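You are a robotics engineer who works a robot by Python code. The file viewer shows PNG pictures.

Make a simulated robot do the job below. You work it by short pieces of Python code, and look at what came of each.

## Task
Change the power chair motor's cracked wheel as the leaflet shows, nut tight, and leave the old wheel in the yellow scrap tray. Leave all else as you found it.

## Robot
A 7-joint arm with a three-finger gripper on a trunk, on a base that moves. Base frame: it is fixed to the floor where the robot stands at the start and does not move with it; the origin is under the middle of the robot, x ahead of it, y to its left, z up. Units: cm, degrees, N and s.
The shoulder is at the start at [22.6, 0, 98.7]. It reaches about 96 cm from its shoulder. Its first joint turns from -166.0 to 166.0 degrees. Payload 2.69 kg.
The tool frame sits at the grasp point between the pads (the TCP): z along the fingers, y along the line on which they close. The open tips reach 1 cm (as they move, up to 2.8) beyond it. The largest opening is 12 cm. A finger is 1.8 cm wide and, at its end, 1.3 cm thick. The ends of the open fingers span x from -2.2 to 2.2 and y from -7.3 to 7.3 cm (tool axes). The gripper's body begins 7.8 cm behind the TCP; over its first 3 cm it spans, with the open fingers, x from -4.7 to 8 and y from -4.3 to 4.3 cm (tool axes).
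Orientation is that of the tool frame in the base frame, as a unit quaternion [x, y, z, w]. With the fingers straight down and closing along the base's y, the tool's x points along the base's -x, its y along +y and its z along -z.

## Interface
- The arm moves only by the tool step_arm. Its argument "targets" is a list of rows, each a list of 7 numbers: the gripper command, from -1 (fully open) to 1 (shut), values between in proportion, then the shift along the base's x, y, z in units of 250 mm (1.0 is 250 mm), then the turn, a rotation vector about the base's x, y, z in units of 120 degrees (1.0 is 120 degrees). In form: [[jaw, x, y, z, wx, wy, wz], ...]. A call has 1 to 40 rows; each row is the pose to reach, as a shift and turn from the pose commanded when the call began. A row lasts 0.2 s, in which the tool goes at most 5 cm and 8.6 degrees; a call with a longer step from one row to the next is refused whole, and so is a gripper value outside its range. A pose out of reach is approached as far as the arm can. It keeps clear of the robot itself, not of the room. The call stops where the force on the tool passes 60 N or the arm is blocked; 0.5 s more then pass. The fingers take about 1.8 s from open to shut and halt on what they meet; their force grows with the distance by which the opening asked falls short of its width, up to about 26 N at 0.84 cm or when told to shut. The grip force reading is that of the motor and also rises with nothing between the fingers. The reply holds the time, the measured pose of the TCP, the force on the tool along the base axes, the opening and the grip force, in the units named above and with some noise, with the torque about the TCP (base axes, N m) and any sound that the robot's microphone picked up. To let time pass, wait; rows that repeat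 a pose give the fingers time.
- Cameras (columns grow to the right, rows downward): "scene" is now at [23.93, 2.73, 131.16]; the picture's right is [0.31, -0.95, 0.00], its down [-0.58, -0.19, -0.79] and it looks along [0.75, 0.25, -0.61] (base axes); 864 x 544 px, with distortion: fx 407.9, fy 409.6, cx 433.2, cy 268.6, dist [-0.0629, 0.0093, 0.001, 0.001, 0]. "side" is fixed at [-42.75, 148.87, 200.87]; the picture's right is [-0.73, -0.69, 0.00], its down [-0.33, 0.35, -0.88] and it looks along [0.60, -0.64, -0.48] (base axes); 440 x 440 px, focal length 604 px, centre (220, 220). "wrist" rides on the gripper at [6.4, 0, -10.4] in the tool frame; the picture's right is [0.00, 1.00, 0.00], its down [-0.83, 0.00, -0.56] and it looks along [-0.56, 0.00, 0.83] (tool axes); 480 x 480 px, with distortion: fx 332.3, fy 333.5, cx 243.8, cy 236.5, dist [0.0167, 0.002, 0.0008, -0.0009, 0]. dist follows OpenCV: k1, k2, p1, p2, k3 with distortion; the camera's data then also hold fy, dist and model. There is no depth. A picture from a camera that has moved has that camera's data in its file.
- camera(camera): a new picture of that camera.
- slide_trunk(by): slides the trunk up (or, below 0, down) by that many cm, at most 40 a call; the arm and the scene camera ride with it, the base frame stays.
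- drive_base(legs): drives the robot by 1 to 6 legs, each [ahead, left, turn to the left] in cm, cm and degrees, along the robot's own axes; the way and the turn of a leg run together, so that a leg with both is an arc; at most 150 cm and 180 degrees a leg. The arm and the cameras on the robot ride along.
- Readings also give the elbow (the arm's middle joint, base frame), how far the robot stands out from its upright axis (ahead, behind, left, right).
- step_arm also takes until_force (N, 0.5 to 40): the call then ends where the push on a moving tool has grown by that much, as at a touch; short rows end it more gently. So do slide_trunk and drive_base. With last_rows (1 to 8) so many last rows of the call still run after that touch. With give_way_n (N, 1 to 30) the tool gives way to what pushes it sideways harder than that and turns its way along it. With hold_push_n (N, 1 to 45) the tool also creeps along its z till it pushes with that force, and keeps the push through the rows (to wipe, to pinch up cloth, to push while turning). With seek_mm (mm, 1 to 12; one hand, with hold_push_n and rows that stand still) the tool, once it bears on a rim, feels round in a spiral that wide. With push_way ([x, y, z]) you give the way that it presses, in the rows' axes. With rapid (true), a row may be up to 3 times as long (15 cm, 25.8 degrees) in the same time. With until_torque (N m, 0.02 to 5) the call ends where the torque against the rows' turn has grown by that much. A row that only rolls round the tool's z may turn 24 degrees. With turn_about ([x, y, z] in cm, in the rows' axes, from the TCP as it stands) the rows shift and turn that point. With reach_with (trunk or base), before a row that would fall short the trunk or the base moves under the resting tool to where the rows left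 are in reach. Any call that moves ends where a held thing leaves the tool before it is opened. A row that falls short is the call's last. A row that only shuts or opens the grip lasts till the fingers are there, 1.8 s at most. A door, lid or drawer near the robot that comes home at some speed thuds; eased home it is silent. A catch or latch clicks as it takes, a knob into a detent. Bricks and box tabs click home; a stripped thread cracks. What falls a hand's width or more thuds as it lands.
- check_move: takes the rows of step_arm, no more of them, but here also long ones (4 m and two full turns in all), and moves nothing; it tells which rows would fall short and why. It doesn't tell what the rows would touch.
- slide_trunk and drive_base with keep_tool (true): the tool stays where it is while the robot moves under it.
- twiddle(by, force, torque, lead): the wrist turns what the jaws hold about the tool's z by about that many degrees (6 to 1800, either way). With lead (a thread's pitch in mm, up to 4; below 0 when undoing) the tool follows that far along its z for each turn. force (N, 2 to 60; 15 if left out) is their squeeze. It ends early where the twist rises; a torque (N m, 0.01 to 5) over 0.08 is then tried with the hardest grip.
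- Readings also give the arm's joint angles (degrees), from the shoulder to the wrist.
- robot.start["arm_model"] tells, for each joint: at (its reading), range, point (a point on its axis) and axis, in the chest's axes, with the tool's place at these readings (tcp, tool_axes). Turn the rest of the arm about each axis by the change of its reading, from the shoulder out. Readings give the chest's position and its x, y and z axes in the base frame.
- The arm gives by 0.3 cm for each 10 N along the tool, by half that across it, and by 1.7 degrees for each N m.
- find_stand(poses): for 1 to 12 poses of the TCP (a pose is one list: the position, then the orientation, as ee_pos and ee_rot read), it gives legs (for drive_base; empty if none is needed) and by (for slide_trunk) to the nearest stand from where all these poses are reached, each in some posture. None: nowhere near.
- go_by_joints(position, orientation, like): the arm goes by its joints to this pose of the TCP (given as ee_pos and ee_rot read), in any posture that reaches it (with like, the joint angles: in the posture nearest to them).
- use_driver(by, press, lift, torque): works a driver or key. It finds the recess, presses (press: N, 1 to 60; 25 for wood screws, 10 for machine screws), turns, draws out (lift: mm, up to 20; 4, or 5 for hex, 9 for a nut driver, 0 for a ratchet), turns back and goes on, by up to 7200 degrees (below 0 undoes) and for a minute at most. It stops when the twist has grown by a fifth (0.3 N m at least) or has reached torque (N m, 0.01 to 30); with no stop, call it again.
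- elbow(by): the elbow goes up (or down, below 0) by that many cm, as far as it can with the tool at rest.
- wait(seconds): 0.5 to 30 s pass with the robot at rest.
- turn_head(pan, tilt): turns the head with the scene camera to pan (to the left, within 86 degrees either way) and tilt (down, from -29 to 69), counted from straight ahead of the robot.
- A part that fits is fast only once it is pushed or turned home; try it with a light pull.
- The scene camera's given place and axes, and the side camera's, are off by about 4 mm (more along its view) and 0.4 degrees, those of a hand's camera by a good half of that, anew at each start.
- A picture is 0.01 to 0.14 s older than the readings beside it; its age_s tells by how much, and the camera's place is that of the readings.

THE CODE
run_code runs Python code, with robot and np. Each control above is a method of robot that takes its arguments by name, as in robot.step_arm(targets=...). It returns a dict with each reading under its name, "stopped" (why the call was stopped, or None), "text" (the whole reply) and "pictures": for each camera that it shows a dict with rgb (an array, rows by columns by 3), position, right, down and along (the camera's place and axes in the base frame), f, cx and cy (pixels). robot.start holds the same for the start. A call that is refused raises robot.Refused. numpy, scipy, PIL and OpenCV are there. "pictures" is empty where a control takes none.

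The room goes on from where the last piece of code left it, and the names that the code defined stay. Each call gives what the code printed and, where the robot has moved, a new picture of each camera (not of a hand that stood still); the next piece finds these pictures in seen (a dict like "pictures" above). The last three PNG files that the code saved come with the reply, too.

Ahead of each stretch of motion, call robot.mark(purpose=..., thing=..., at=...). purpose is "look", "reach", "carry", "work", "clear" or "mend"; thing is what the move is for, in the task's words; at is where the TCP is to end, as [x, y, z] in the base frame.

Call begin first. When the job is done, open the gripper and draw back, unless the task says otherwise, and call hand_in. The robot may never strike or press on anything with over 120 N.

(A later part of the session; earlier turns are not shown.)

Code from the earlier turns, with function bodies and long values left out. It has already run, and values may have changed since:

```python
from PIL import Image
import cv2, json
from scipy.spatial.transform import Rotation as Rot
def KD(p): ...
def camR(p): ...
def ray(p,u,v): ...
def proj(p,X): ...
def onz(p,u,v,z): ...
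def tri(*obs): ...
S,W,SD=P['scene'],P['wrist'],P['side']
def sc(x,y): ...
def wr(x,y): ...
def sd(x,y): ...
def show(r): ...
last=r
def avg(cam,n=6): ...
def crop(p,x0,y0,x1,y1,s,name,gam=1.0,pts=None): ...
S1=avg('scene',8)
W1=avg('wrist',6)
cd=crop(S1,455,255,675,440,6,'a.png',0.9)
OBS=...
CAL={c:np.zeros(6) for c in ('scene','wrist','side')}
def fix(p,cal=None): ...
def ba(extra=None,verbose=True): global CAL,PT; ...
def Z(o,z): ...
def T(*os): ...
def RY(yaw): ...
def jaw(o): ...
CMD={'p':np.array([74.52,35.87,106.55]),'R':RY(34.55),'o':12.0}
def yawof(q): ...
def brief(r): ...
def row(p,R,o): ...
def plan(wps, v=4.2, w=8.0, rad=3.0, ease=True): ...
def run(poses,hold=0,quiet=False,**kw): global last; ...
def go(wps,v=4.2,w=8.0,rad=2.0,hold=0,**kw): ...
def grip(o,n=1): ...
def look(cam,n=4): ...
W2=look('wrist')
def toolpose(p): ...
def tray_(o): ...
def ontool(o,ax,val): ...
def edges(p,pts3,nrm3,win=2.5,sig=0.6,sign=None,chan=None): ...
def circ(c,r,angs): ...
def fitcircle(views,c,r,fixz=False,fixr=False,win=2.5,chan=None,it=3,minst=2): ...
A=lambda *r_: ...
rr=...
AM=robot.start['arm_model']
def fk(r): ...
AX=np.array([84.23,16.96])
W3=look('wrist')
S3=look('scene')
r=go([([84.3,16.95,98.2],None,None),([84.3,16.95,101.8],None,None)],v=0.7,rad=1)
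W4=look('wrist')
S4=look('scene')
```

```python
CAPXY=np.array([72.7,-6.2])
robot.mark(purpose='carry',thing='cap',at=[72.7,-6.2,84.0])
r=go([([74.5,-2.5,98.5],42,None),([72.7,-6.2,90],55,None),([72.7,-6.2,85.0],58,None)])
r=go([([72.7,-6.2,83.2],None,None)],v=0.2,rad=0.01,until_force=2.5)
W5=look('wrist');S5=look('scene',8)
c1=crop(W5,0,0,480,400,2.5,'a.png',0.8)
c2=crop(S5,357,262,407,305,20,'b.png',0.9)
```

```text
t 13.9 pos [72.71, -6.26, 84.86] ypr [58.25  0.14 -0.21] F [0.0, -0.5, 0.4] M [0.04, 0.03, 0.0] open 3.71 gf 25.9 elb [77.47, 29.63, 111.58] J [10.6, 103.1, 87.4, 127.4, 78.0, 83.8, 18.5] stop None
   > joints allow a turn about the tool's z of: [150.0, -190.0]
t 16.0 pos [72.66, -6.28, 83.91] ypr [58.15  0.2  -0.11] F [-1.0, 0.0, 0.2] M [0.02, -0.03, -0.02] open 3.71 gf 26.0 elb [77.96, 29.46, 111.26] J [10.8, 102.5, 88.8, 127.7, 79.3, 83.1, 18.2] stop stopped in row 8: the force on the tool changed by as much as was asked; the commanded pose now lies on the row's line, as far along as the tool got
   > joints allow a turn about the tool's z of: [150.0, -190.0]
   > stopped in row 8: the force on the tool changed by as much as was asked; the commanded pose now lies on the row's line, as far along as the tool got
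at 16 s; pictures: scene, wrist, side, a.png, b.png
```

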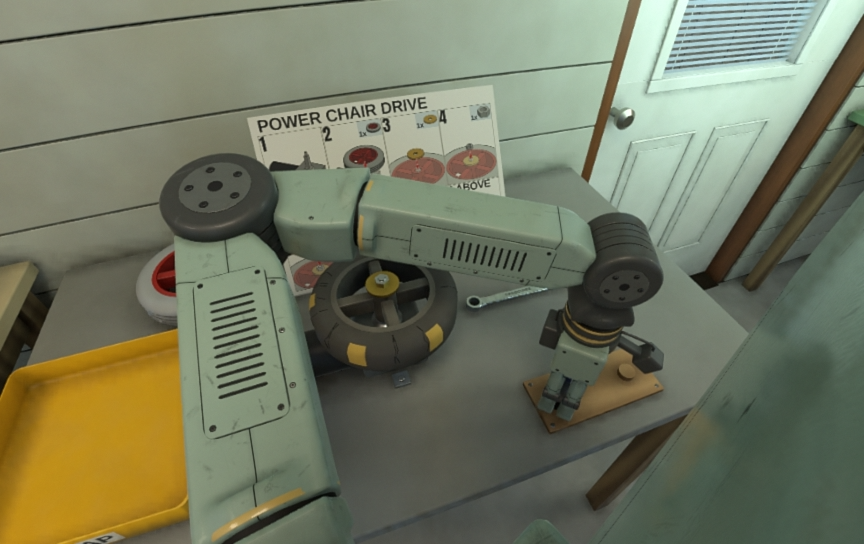

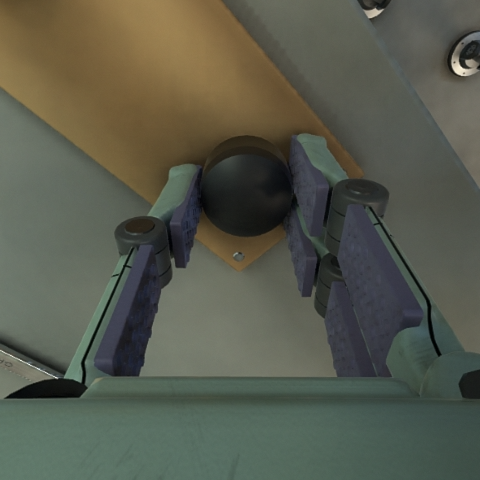

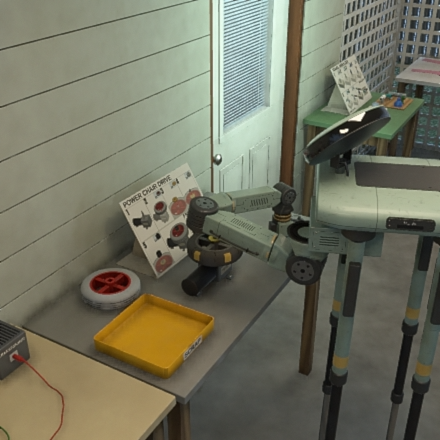

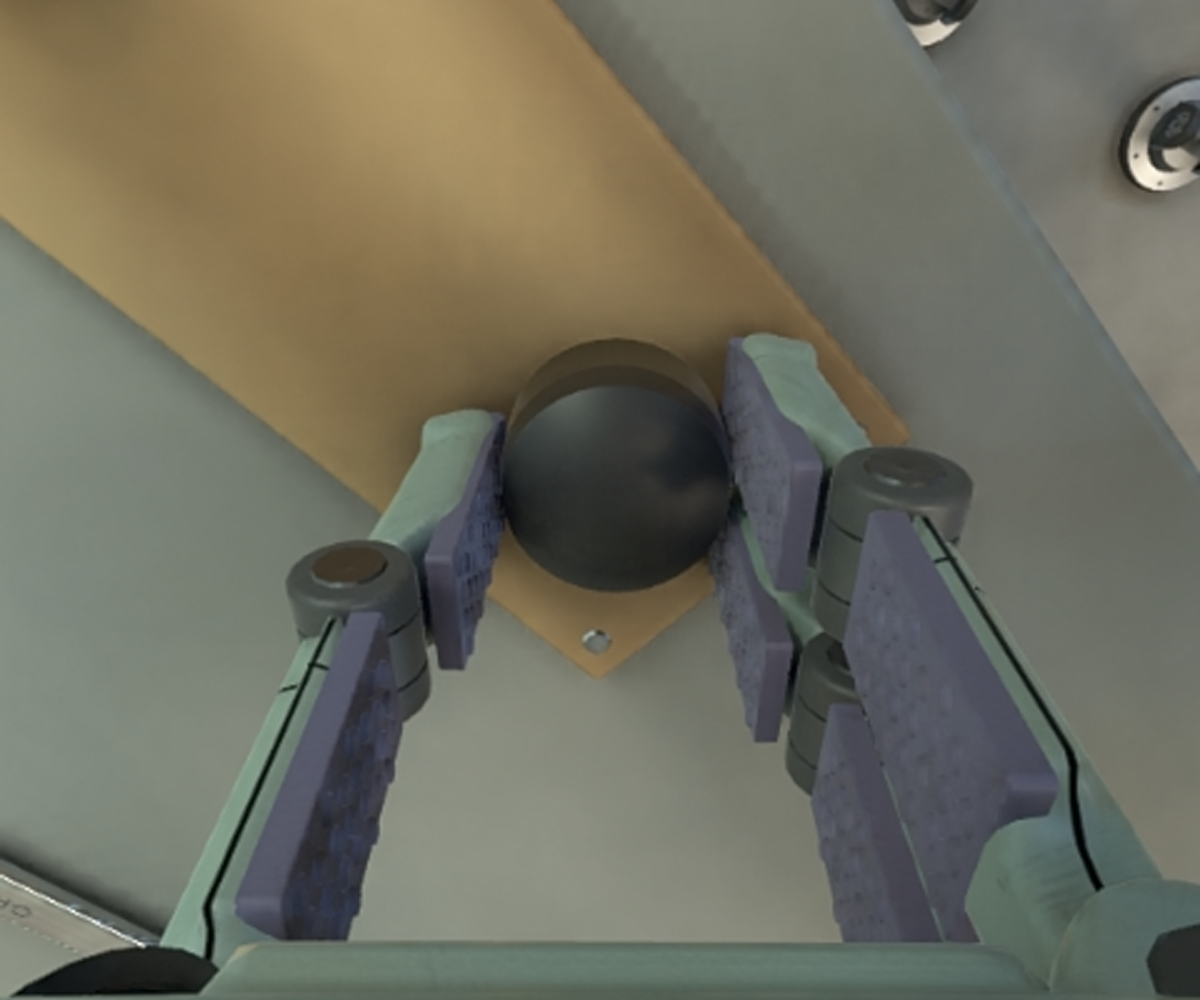

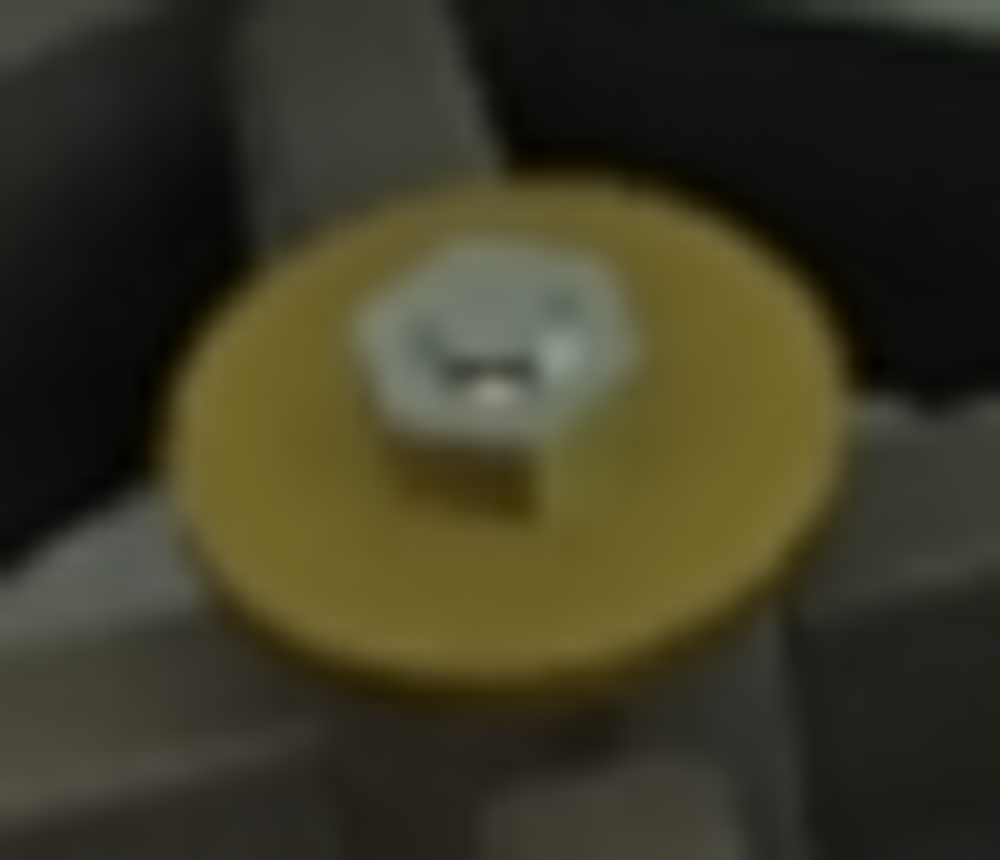

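```python
OBS['fl'].append(c1(597,640))
hx=np.array([Z(c2(*a),95.3) for a in [(545,450),(640,350),(595,255),(465,235),(350,325),(385,430)]]);m=hx.mean(0)
print(m,np.linalg.norm(hx-m,axis=1),np.degrees(np.arctan2(*(hx-m)[:,[1,0]].T))%60)
ring=Z(cd(115,280),81.1); 
for n,a in [('tipA',(683,99)),('rootA',(645,127)),('tipB',(733,136)),('rootB',(683,160)),('shank',(560,172)),('shank',(380,220))]: print(n,Z(cd(*a),80.7))
print(ring)
CAPPOSE=(np.array([72.68,-6.25,83.9]),58.0)
CMD['p']=np.array([72.7,-6.2,83.92])
robot.mark(purpose='clear',thing='cap',at=[72.7,-6.2,88])
r=grip(5.2)
robot.mark(purpose='reach',thing='spanner',at=[92.8,-6.5,83])
r=go([([72.7,-6.2,88.5],None,None),([78,-6.3,90],68,None),([92.8,-6.8,87.0],100,4.5)],rad=1.5)
W6=look('wrist');S6=look('scene')
c1=crop(W6,120,0,380,380,3,'a.png',0.9)
```

```text
[84.339 17.002 95.3  ] [1.065 0.954 0.971 1.012 0.991 1.038] [16.455 18.61  17.389 11.44  16.083 15.116]
tipA [ 96.981 -16.156  80.7  ]
rootA [ 95.938 -14.591  80.7  ]
tipB [ 95.286 -17.152  80.7  ]
rootB [ 94.476 -15.29   80.7  ]
shank [ 94.387 -11.437  80.7  ]
shank [93.071 -5.594 80.7  ]
[91.274  2.602 81.1  ]
t 16.8 pos [72.66, -6.28, 83.91] ypr [58.15  0.2  -0.11] F [0.1, -0.3, -0.2] M [0.0, -0.01, -0.01] open 5.23 gf 0.1 elb [77.96, 29.46, 111.26] J [10.8, 102.5, 88.8, 127.7, 79.3, 83.1, 18.2] stop None
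   > mean force: [-0.21, 0.27, 0.0]
   > joints allow a turn about the tool's z of: [150.0, -190.0]
t 18.8 pos [92.61, -6.76, 86.95] ypr [100.14   0.18   0.15] F [-0.1, -0.3, -0.7] M [0.03, 0.01, 0.03] open 4.49 gf 0.1 elb [78.27, 26.51, 111.78] J [16.0, 104.2, 93.1, 91.3, 75.7, 86.9, 7.8] stop None
   > joints allow a turn about the tool's z of: [160.0, -180.0]
at 19 s; pictures: scene, wrist, side, a.png
```

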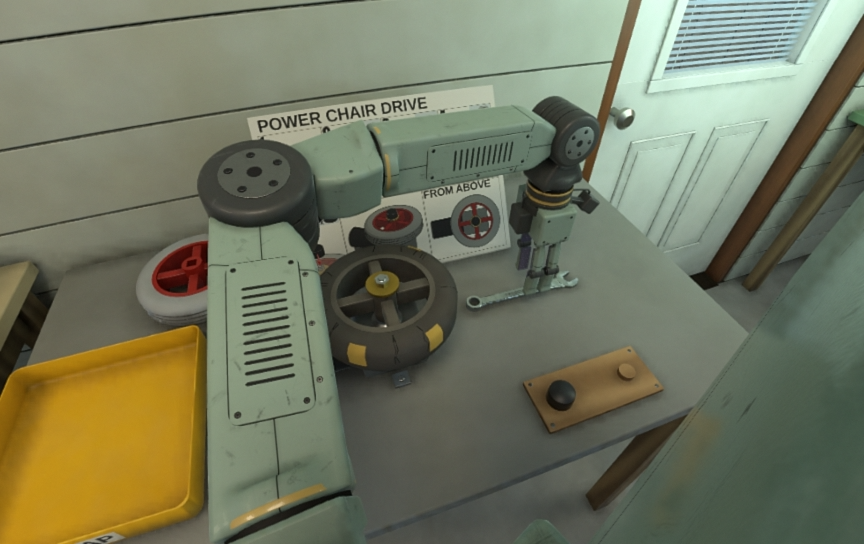

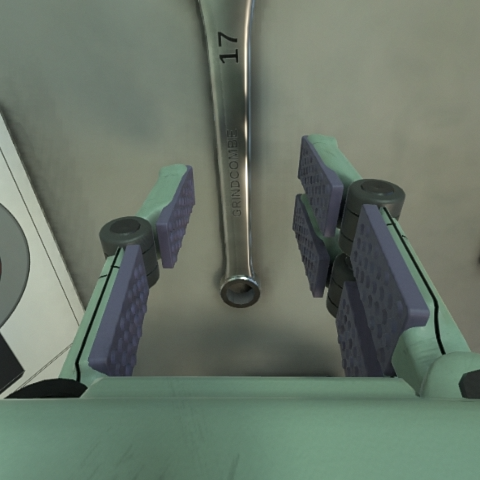

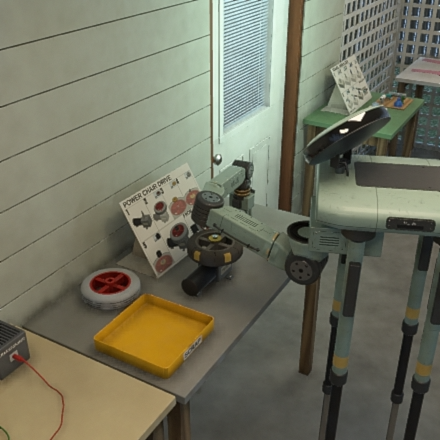

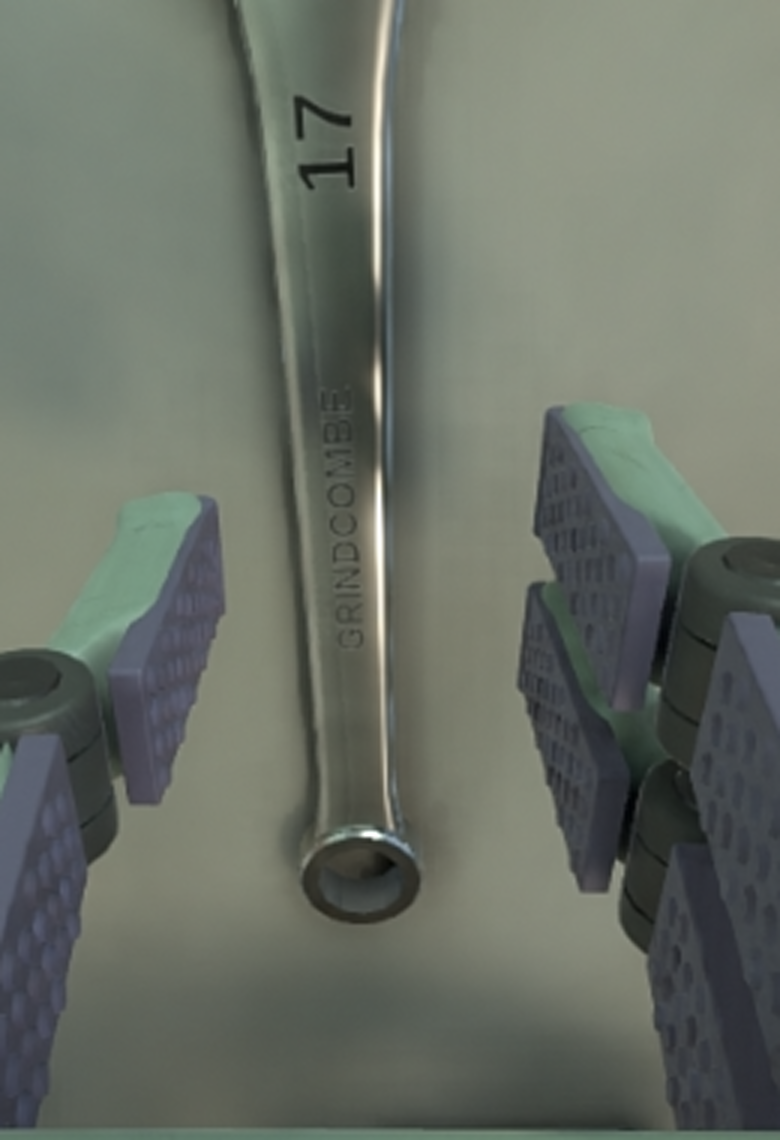

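```python
W6=look('wrist',12)
def ortho(p,c,z,half,res,name=None,ang=0,gam=1.0,hy=None):
    # top view: up = direction ang, right = ang-90
    hy=hy or half
    n=int(2*half/res);m=int(2*hy/res); a=np.radians(ang); up=np.array([np.cos(a),np.sin(a)]); rt=np.array([up[1],-up[0]])
    jj,ii=np.meshgrid(np.arange(n),np.arange(m))
    XY=np.array(c[:2])+((jj-n/2)*res)[...,None]*rt+((m/2-ii)*res)[...,None]*up
    uv=proj(fix(p),np.c_[XY.reshape(-1,2),np.full(n*m,z)]).reshape(m,n,2).astype(np.float32)
    im=cv2.remap(np.asarray(p['rgb'],np.float32),uv[...,0],uv[...,1],cv2.INTER_CUBIC)
    im=(255*(np.clip(im,0,255)/255)**gam).astype(np.uint8)
    if name: Image.fromarray(im).save(name)
    f=lambda x,y: np.array(c[:2])+(x-n/2)*res*rt+(m/2-y)*res*up
    f.im=im
    return f
OBS['ring'].append(c1(361,879))
ba(verbose=False); print(CAL,PT['ring'],PT['fl'])
o1=ortho(W6,PT['ring'],PT['ring'][2],2,0.005,'a.png',101.5,0.6)
o2=ortho(W2,PT['ring'],PT['ring'][2],2,0.005,'b.png',101.5,0.8)
o3=ortho(W6,[93.2,-7],80.6,3,0.02,None,101.5,0.8,12)
o4=ortho(S1,[93.2,-7],80.7,3,0.02,None,101.5,0.8,12)
o5=ortho(W,[93.2,-7],80.7,3,0.02,None,101.5,0.8,12)
o6=ortho(W2,[93.2,-7],80.7,3,0.02,None,101.5,0.8,12)
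Image.fromarray(np.hstack([o3.im,o4.im,o5.im,o6.im])).save('c.png')
```

```text
{'scene': array([0.087, 0.276, 0.702, 0.002, 0.001, 0.007]), 'wrist': array([ 0.037,  0.173,  0.132, -0.001,  0.001,  0.003]), 'side': array([-0.003, -0.014, -0.143,  0.002,  0.002,  0.001])} [91.267  2.472 80.839] [75.109 -2.889 80.632]
at 19 s; pictures: a.png, b.png, c.png
```

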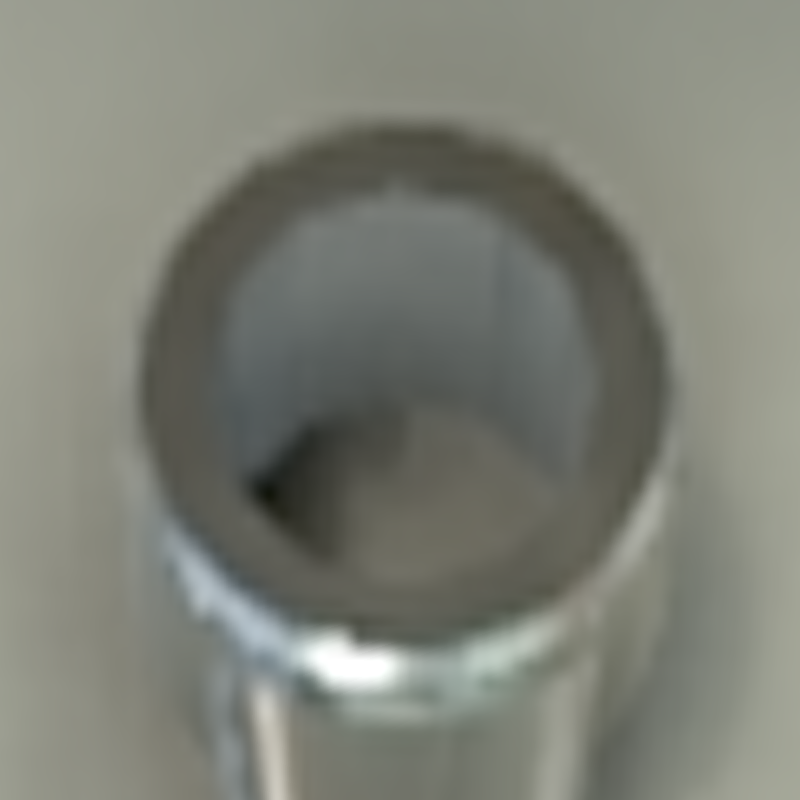

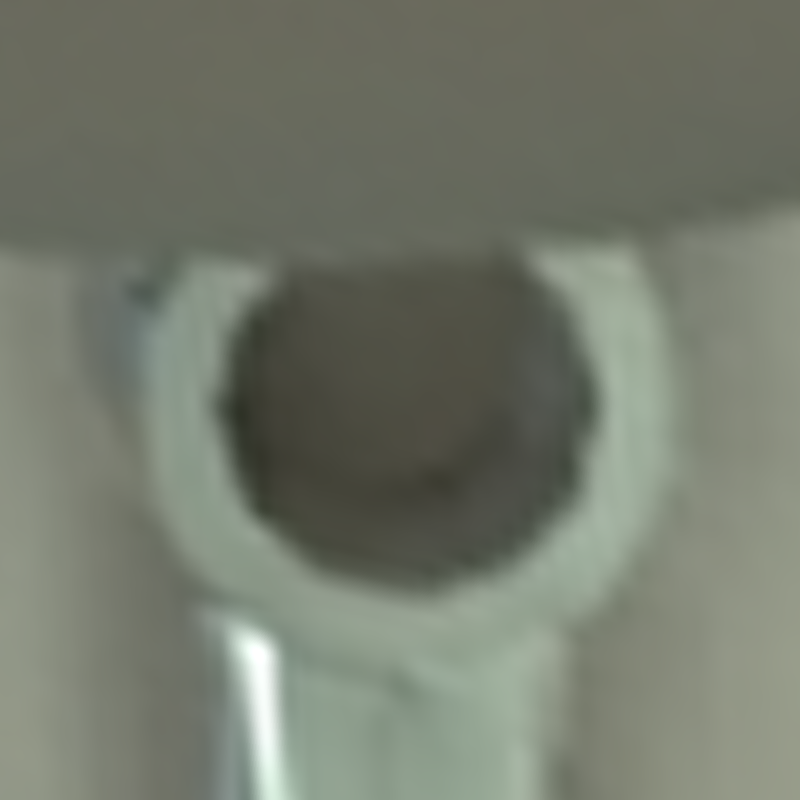

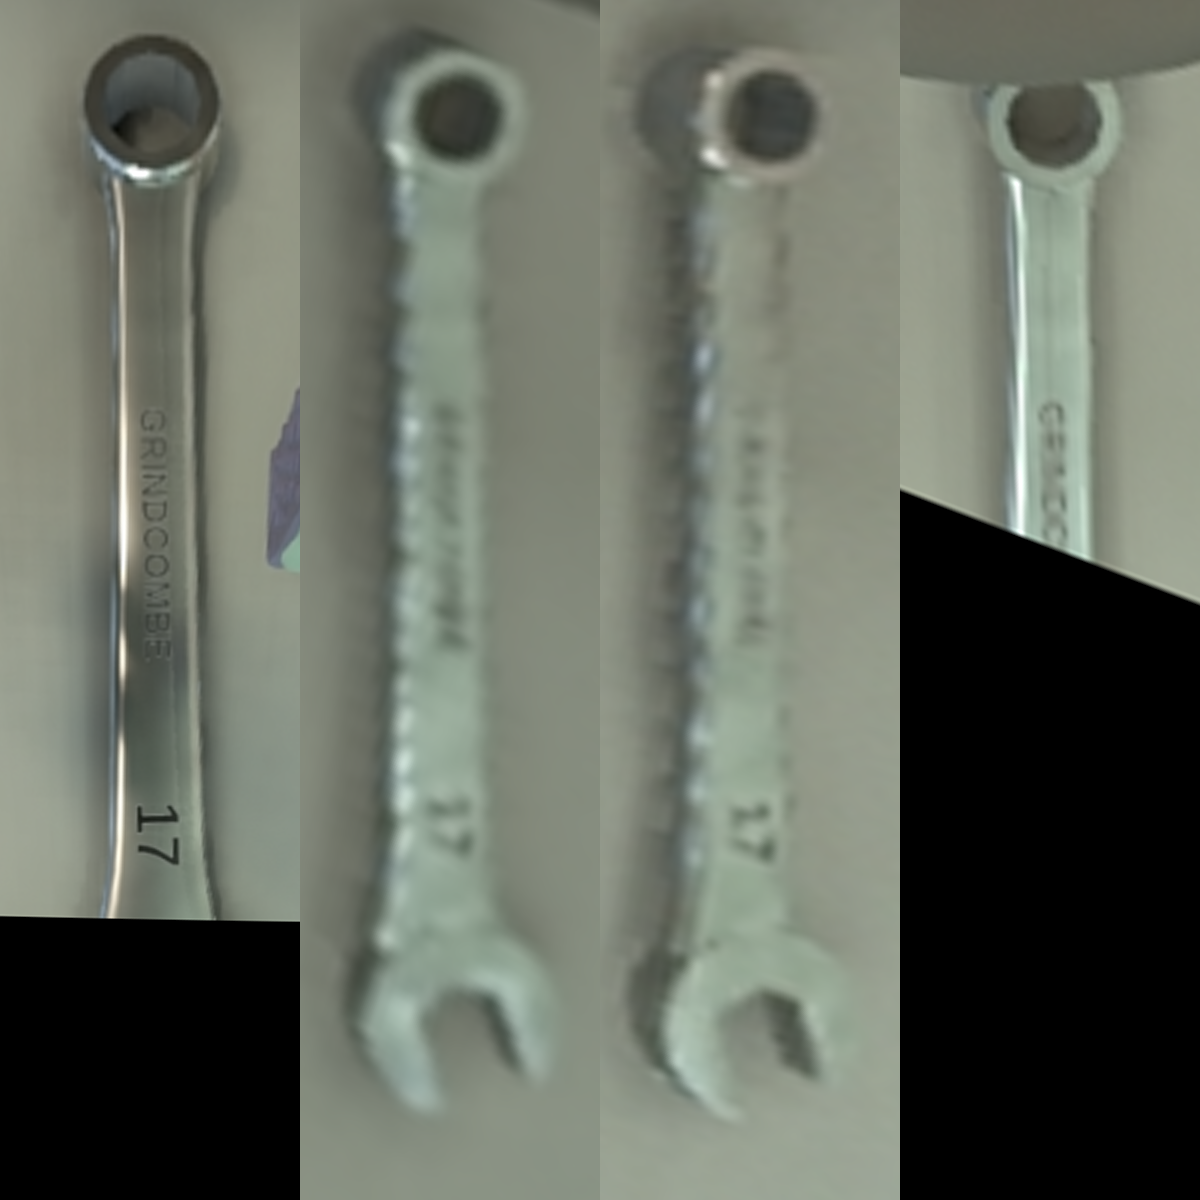

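```python
G=o3(155,440); print(G, o3(151,103),o3(158,850))
robot.mark(purpose='reach',thing='spanner',at=[G[0],G[1],82.8])
r=go([([G[0],G[1],84.6],102,3.2),([G[0],G[1],83.5],102,3.0)],v=3)
r=go([([G[0],G[1],82.2],None,None)],v=0.2,rad=0.01,until_force=2.5)
ZT=r['ee_pos'][2]
CMD['p']=np.array([G[0],G[1],ZT])
W7=look('wrist')
c1=crop(W7,120,0,380,380,3,'a.png',0.9)
```

```text
[92.66  -3.844] [91.238  2.744] [ 94.354 -11.868]
t 20.0 pos [92.62, -3.97, 83.4] ypr [102.25   0.    -0.  ] F [-1.0, 0.5, -0.3] M [0.0, 0.02, 0.0] open 2.94 gf 0.0 elb [78.27, 28.76, 110.31] J [11.8, 102.1, 95.4, 95.5, 78.4, 83.7, 6.2] stop None
   > joints allow a turn about the tool's z of: [160.0, -180.0]
t 21.6 pos [92.62, -3.85, 82.88] ypr [102.09   0.02   0.16] F [0.3, -1.3, 0.5] M [-0.02, 0.02, -0.02] open 2.94 gf 0.1 elb [78.25, 29.12, 110.24] J [11.8, 101.7, 95.9, 95.6, 78.9, 83.2, 6.2] stop stopped in row 6: the force on the tool changed by as much as was asked; the commanded pose now lies on the row's line, as far along as the tool got
   > joints allow a turn about the tool's z of: [160.0, -180.0]
   > stopped in row 6: the force on the tool changed by as much as was asked; the commanded pose now lies on the row's line, as far along as the tool got
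at 22 s; pictures: scene, wrist, side, a.png
```

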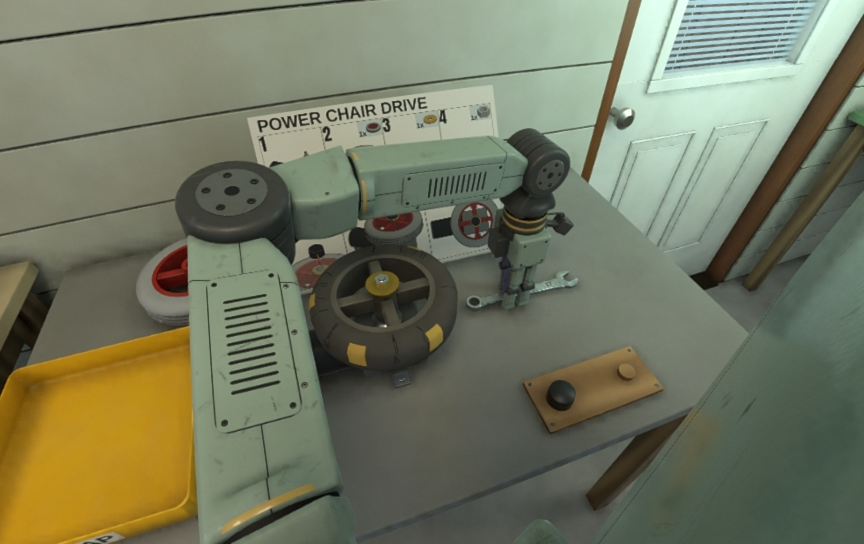

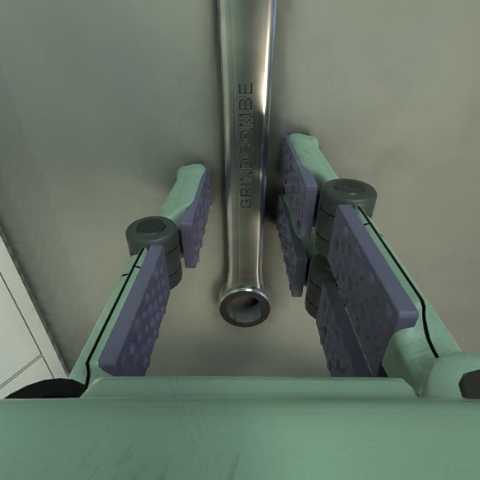

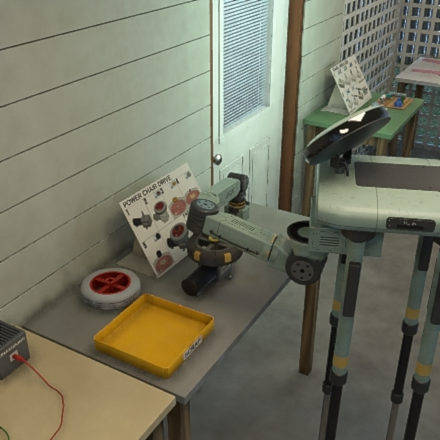

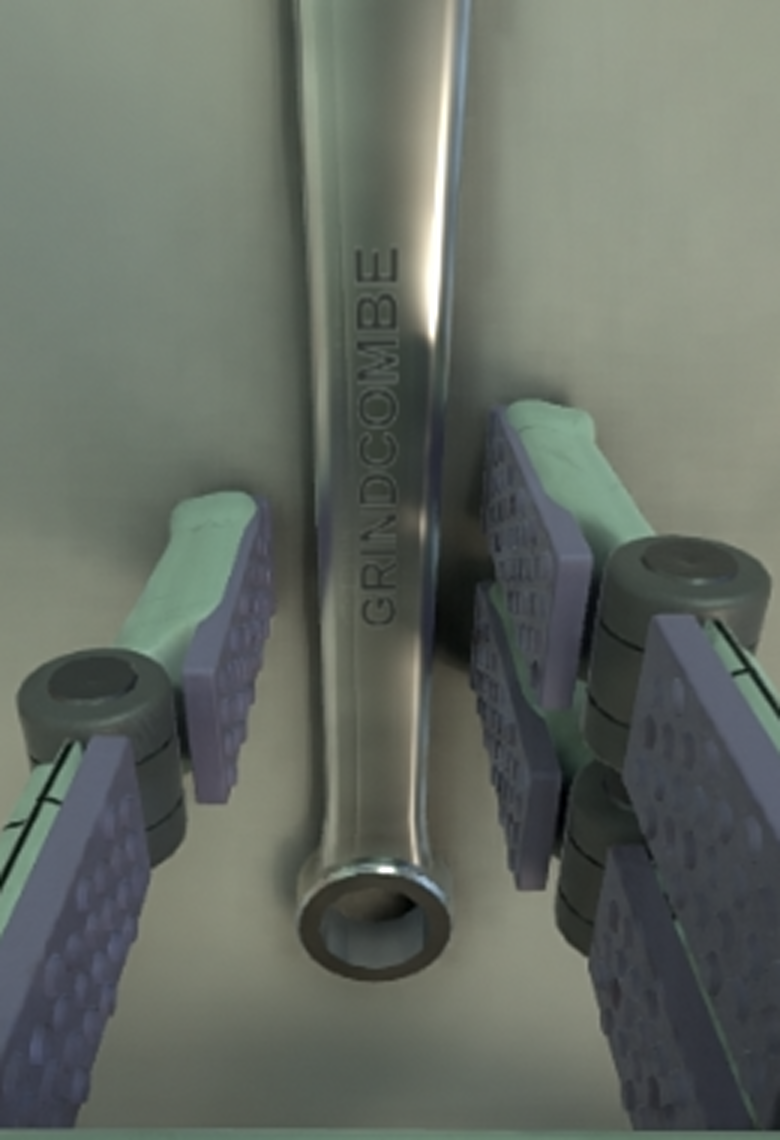

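```python
OBS['ring'].append(c1(375,928))
r=grip(0); SPPOSE=(np.array(r['ee_pos']),102.1)
W8=look('wrist');S8=look('scene',8)
assert 1.2<r['opening']<2.1
robot.mark(purpose='carry',thing='spanner',at=[90.8,30.4,97.6])
r=go([([G[0],G[1],85],None,None)],v=1.5,rad=1)
W9=look('wrist')
d=np.abs(W9['rgb'][280:335,232:260]-W8['rgb'][280:335,232:260]).mean();print('diff',d)
Image.fromarray(np.hstack([cv2.resize(w['rgb'][0:380,150:340],None,fx=3,fy=3,interpolation=cv2.INTER_CUBIC).clip(0,255).astype(np.uint8) for w in (W8,W9)])).save('a.png')
if r['opening']>1.2 and not r['stopped']:
    r=go([([92.4,-2,99],96,None),([91.5,13,101],82,None)],v=3.5,rad=3)
W10=look('wrist',8);S10=look('scene',8)
c1=crop(W10,150,0,480,380,3,'b.png',0.9)
```

```text
t 22.4 pos [92.63, -3.85, 82.87] ypr [102.09   0.02   0.16] F [-0.9, 0.2, 0.4] M [0.01, 0.02, 0.02] open 1.77 gf 26.1 elb [78.25, 29.12, 110.24] J [11.8, 101.7, 95.9, 95.6, 78.9, 83.2, 6.1] stop None
   > mean force: [0.13, 0.2, -0.17]
   > joints allow a turn about the tool's z of: [160.0, -180.0]
t 23.3 pos [92.54, -3.8, 84.96] ypr [102.09   0.02   0.16] F [-0.1, -0.7, -0.8] M [0.06, -0.04, 0.02] open 1.77 gf 26.1 elb [78.16, 28.9, 111.0] J [11.6, 103.2, 94.2, 95.2, 77.2, 84.9, 6.5] stop None
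   > joints allow a turn about the tool's z of: [160.0, -180.0]
diff 17.132467532467533
t 26.2 pos [91.56, 13.05, 100.91] ypr [82.3  -0.26  0.23] F [0.7, -0.1, -0.4] M [0.05, -0.02, 0.0] open 1.77 gf 26.6 elb [69.65, 40.58, 116.3] J [-12.2, 110.2, 75.0, 98.9, 67.5, 100.9, 40.5] stop None
   > joints allow a turn about the tool's z of: [130.0, -220.0]
at 26 s; pictures: scene, wrist, side, a.png, b.png
```

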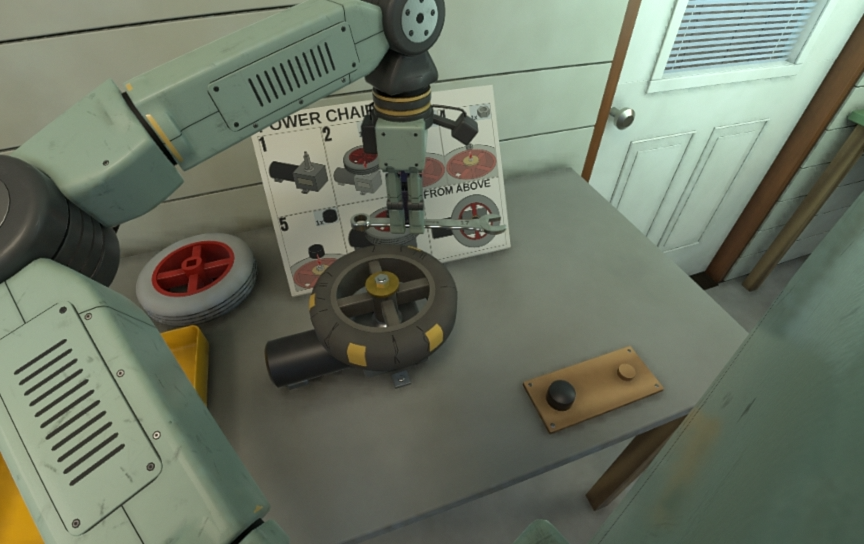

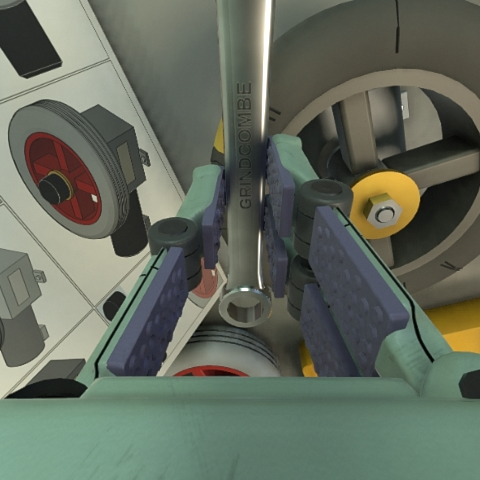

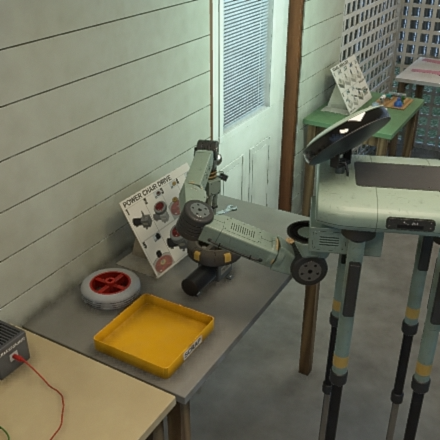

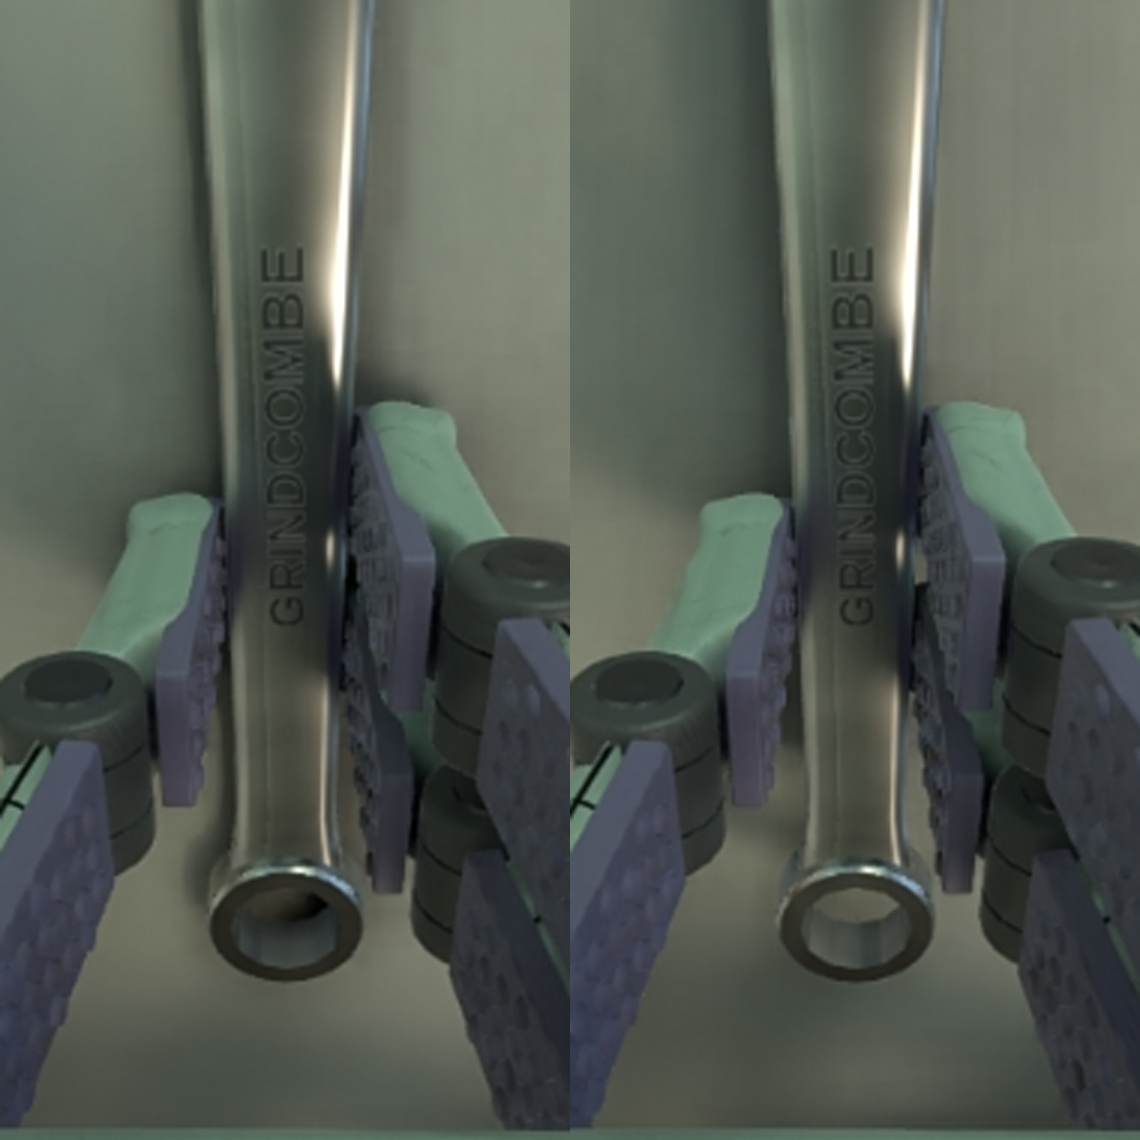

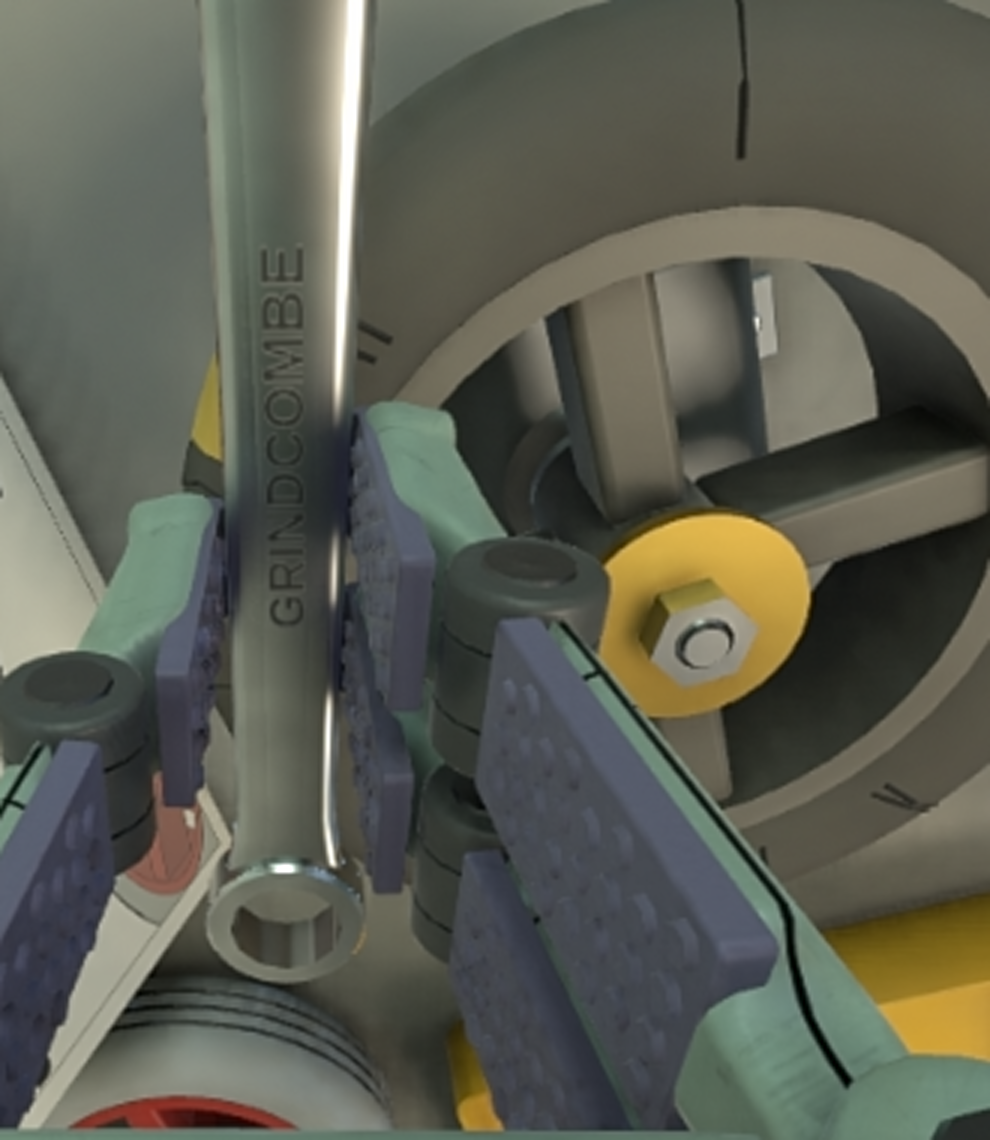

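```python
OBS['k1'].append(c1(741,159))
OBS['nut0']=[c1(704,641),(S5,357+497/20-.5,262+341/20-.5)]
OBS['k1']+= [(W4,109,100.5)]
def ex(X,cal): return [(X['nl'][2]-80.62)/0.1]
ba(ex,verbose=False); print(CAL,PT['ring'],PT['nut0'],PT['fl'],PT['boss'],PT['newhub'])
print('washer',fitcircle([(W2,A((95,290))),(S5,A((0,130),(240,360))),(W4,A((95,290))),(W10,A((80,260)))],[84.3,17,94.4],2.22,chan=[-1,0,1],win=3,it=4))
for w,an in [(W2,A((95,290))),(W3,A((130,260))),(W4,A((95,290))),(W10,A((80,260))),(S5,A((0,130),(240,360)))]:
    print(fitcircle([(w,an)],[84.3,17,94.45],2.22,fixz=True,chan=[-1,0,1],win=3,it=4))
o1=ortho(W10,PT['nut0'],PT['nut0'][2],2,0.005,'a.png',0,1)
o4=ortho(S8,[95.1,-15.4],80.75,3,0.01,None,102,0.9,3)
o5=ortho(W,[95.1,-15.4],80.75,3,0.01,None,102,0.9,3)
Image.fromarray(np.hstack([o4.im,o5.im])).save('b.png')
c2=crop(S10,340,195,520,255,8,'c.png')
```

```text
{'scene': array([0.123, 0.258, 0.654, 0.002, 0.001, 0.007]), 'wrist': array([-0.053,  0.103,  0.043, -0.004,  0.002,  0.003]), 'side': array([-0.002, -0.022, -0.143,  0.002,  0.002,  0.001])} [91.273  2.434 80.913] [84.108 16.887 95.463] [75.154 -2.943 80.626] [ 75.102 -17.422  81.567] [100.718  50.675  86.017]
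washer (array([84.14 , 16.903, 94.725,  2.207]), 0.23, 206)
(array([84.162, 16.856, 94.45 ,  2.195]), 0.08, 49)
(array([84.166, 16.94 , 94.45 ,  2.177]), 0.1, 33)
(array([84.208, 16.962, 94.45 ,  2.212]), 0.09, 49)
(array([84.009, 17.077, 94.45 ,  2.224]), 0.11, 45)
(array([84.377, 16.926, 94.45 ,  2.25 ]), 0.12, 63)
at 26 s; pictures: a.png, b.png, c.png
```

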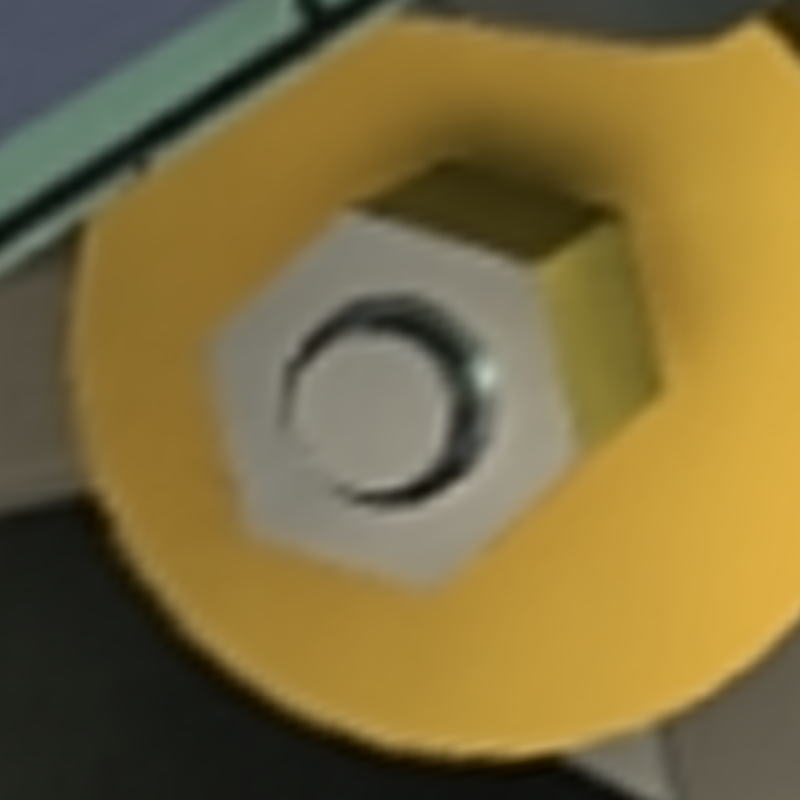

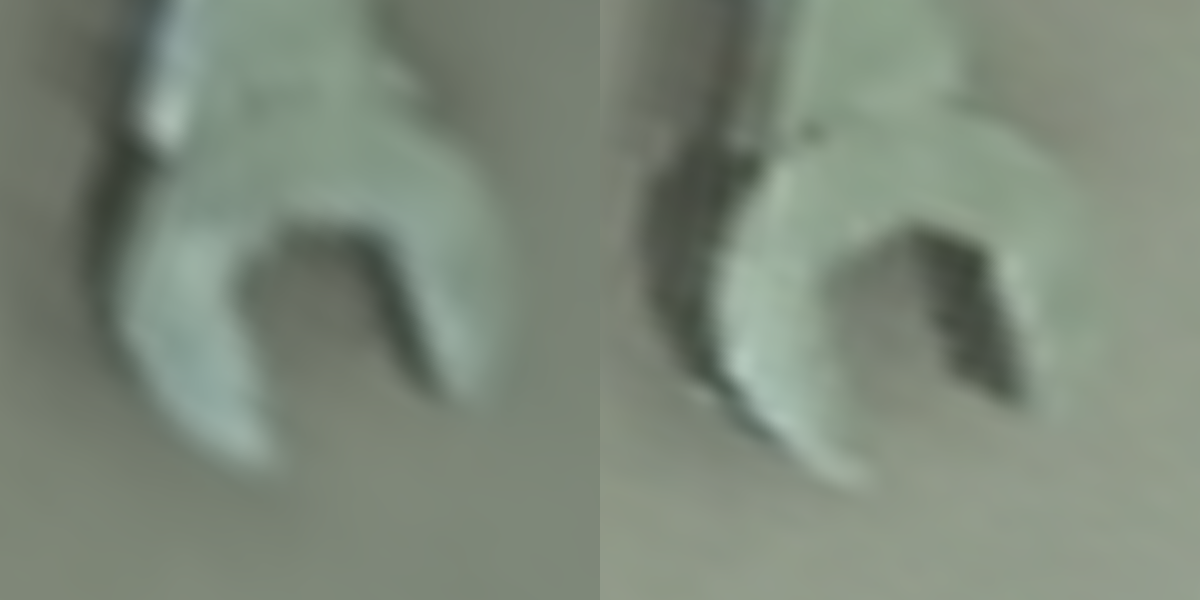

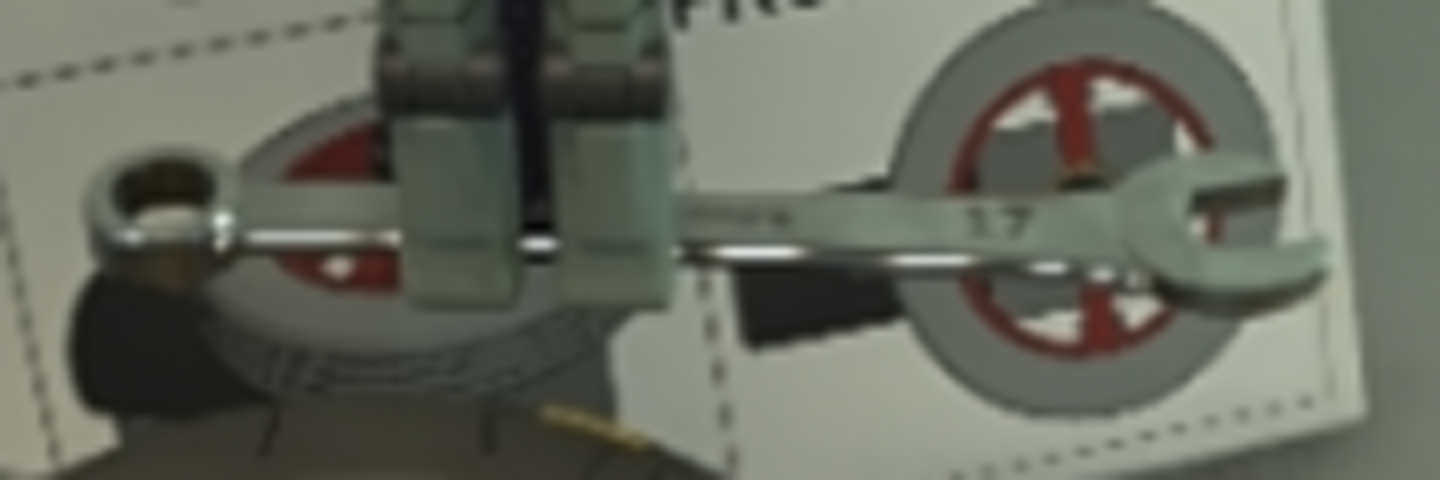

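```python
AX=np.array([84.2,16.92])
def U(a): return np.array([np.cos(np.radians(a)),np.sin(np.radians(a))])
JL,JS=11.85,0.3
def sp(psi,back,z,lat=0):
    j=AX+back*U(psi+15)+lat*U(psi+15-90)
    return np.r_[j+JL*U(psi)-JS*U(psi-90),z]
robot.mark(purpose='carry',thing='spanner',at=list(sp(59,0,97.58)))
r=go([(sp(59,2.8,100.2),59,None),(sp(59,2.6,97.62),59,None)],v=3.5,rad=2)
W11=look('wrist');S11=look('scene',10)
c2=crop(S11,270,215,430,320,8,'a.png')
o1=ortho(S11,AX+1.5*U(74),95.4,3.5,0.008,'b.png',74,1,4.5)
print(sp(59,2.6,97.62))
```

```text
t 28.2 pos [90.75, 29.67, 97.7] ypr [59.33  0.   -0.  ] F [0.7, -0.3, -1.0] M [0.05, -0.03, -0.02] open 1.77 gf 26.3 elb [61.29, 49.06, 112.68] J [-31.8, 104.2, 74.4, 101.2, 72.7, 101.8, 81.9] stop None
   > joints allow a turn about the tool's z of: [90.0, -260.0]
[90.763 29.731 97.62 ]
at 28 s; pictures: scene, wrist, side, a.png, b.png
```

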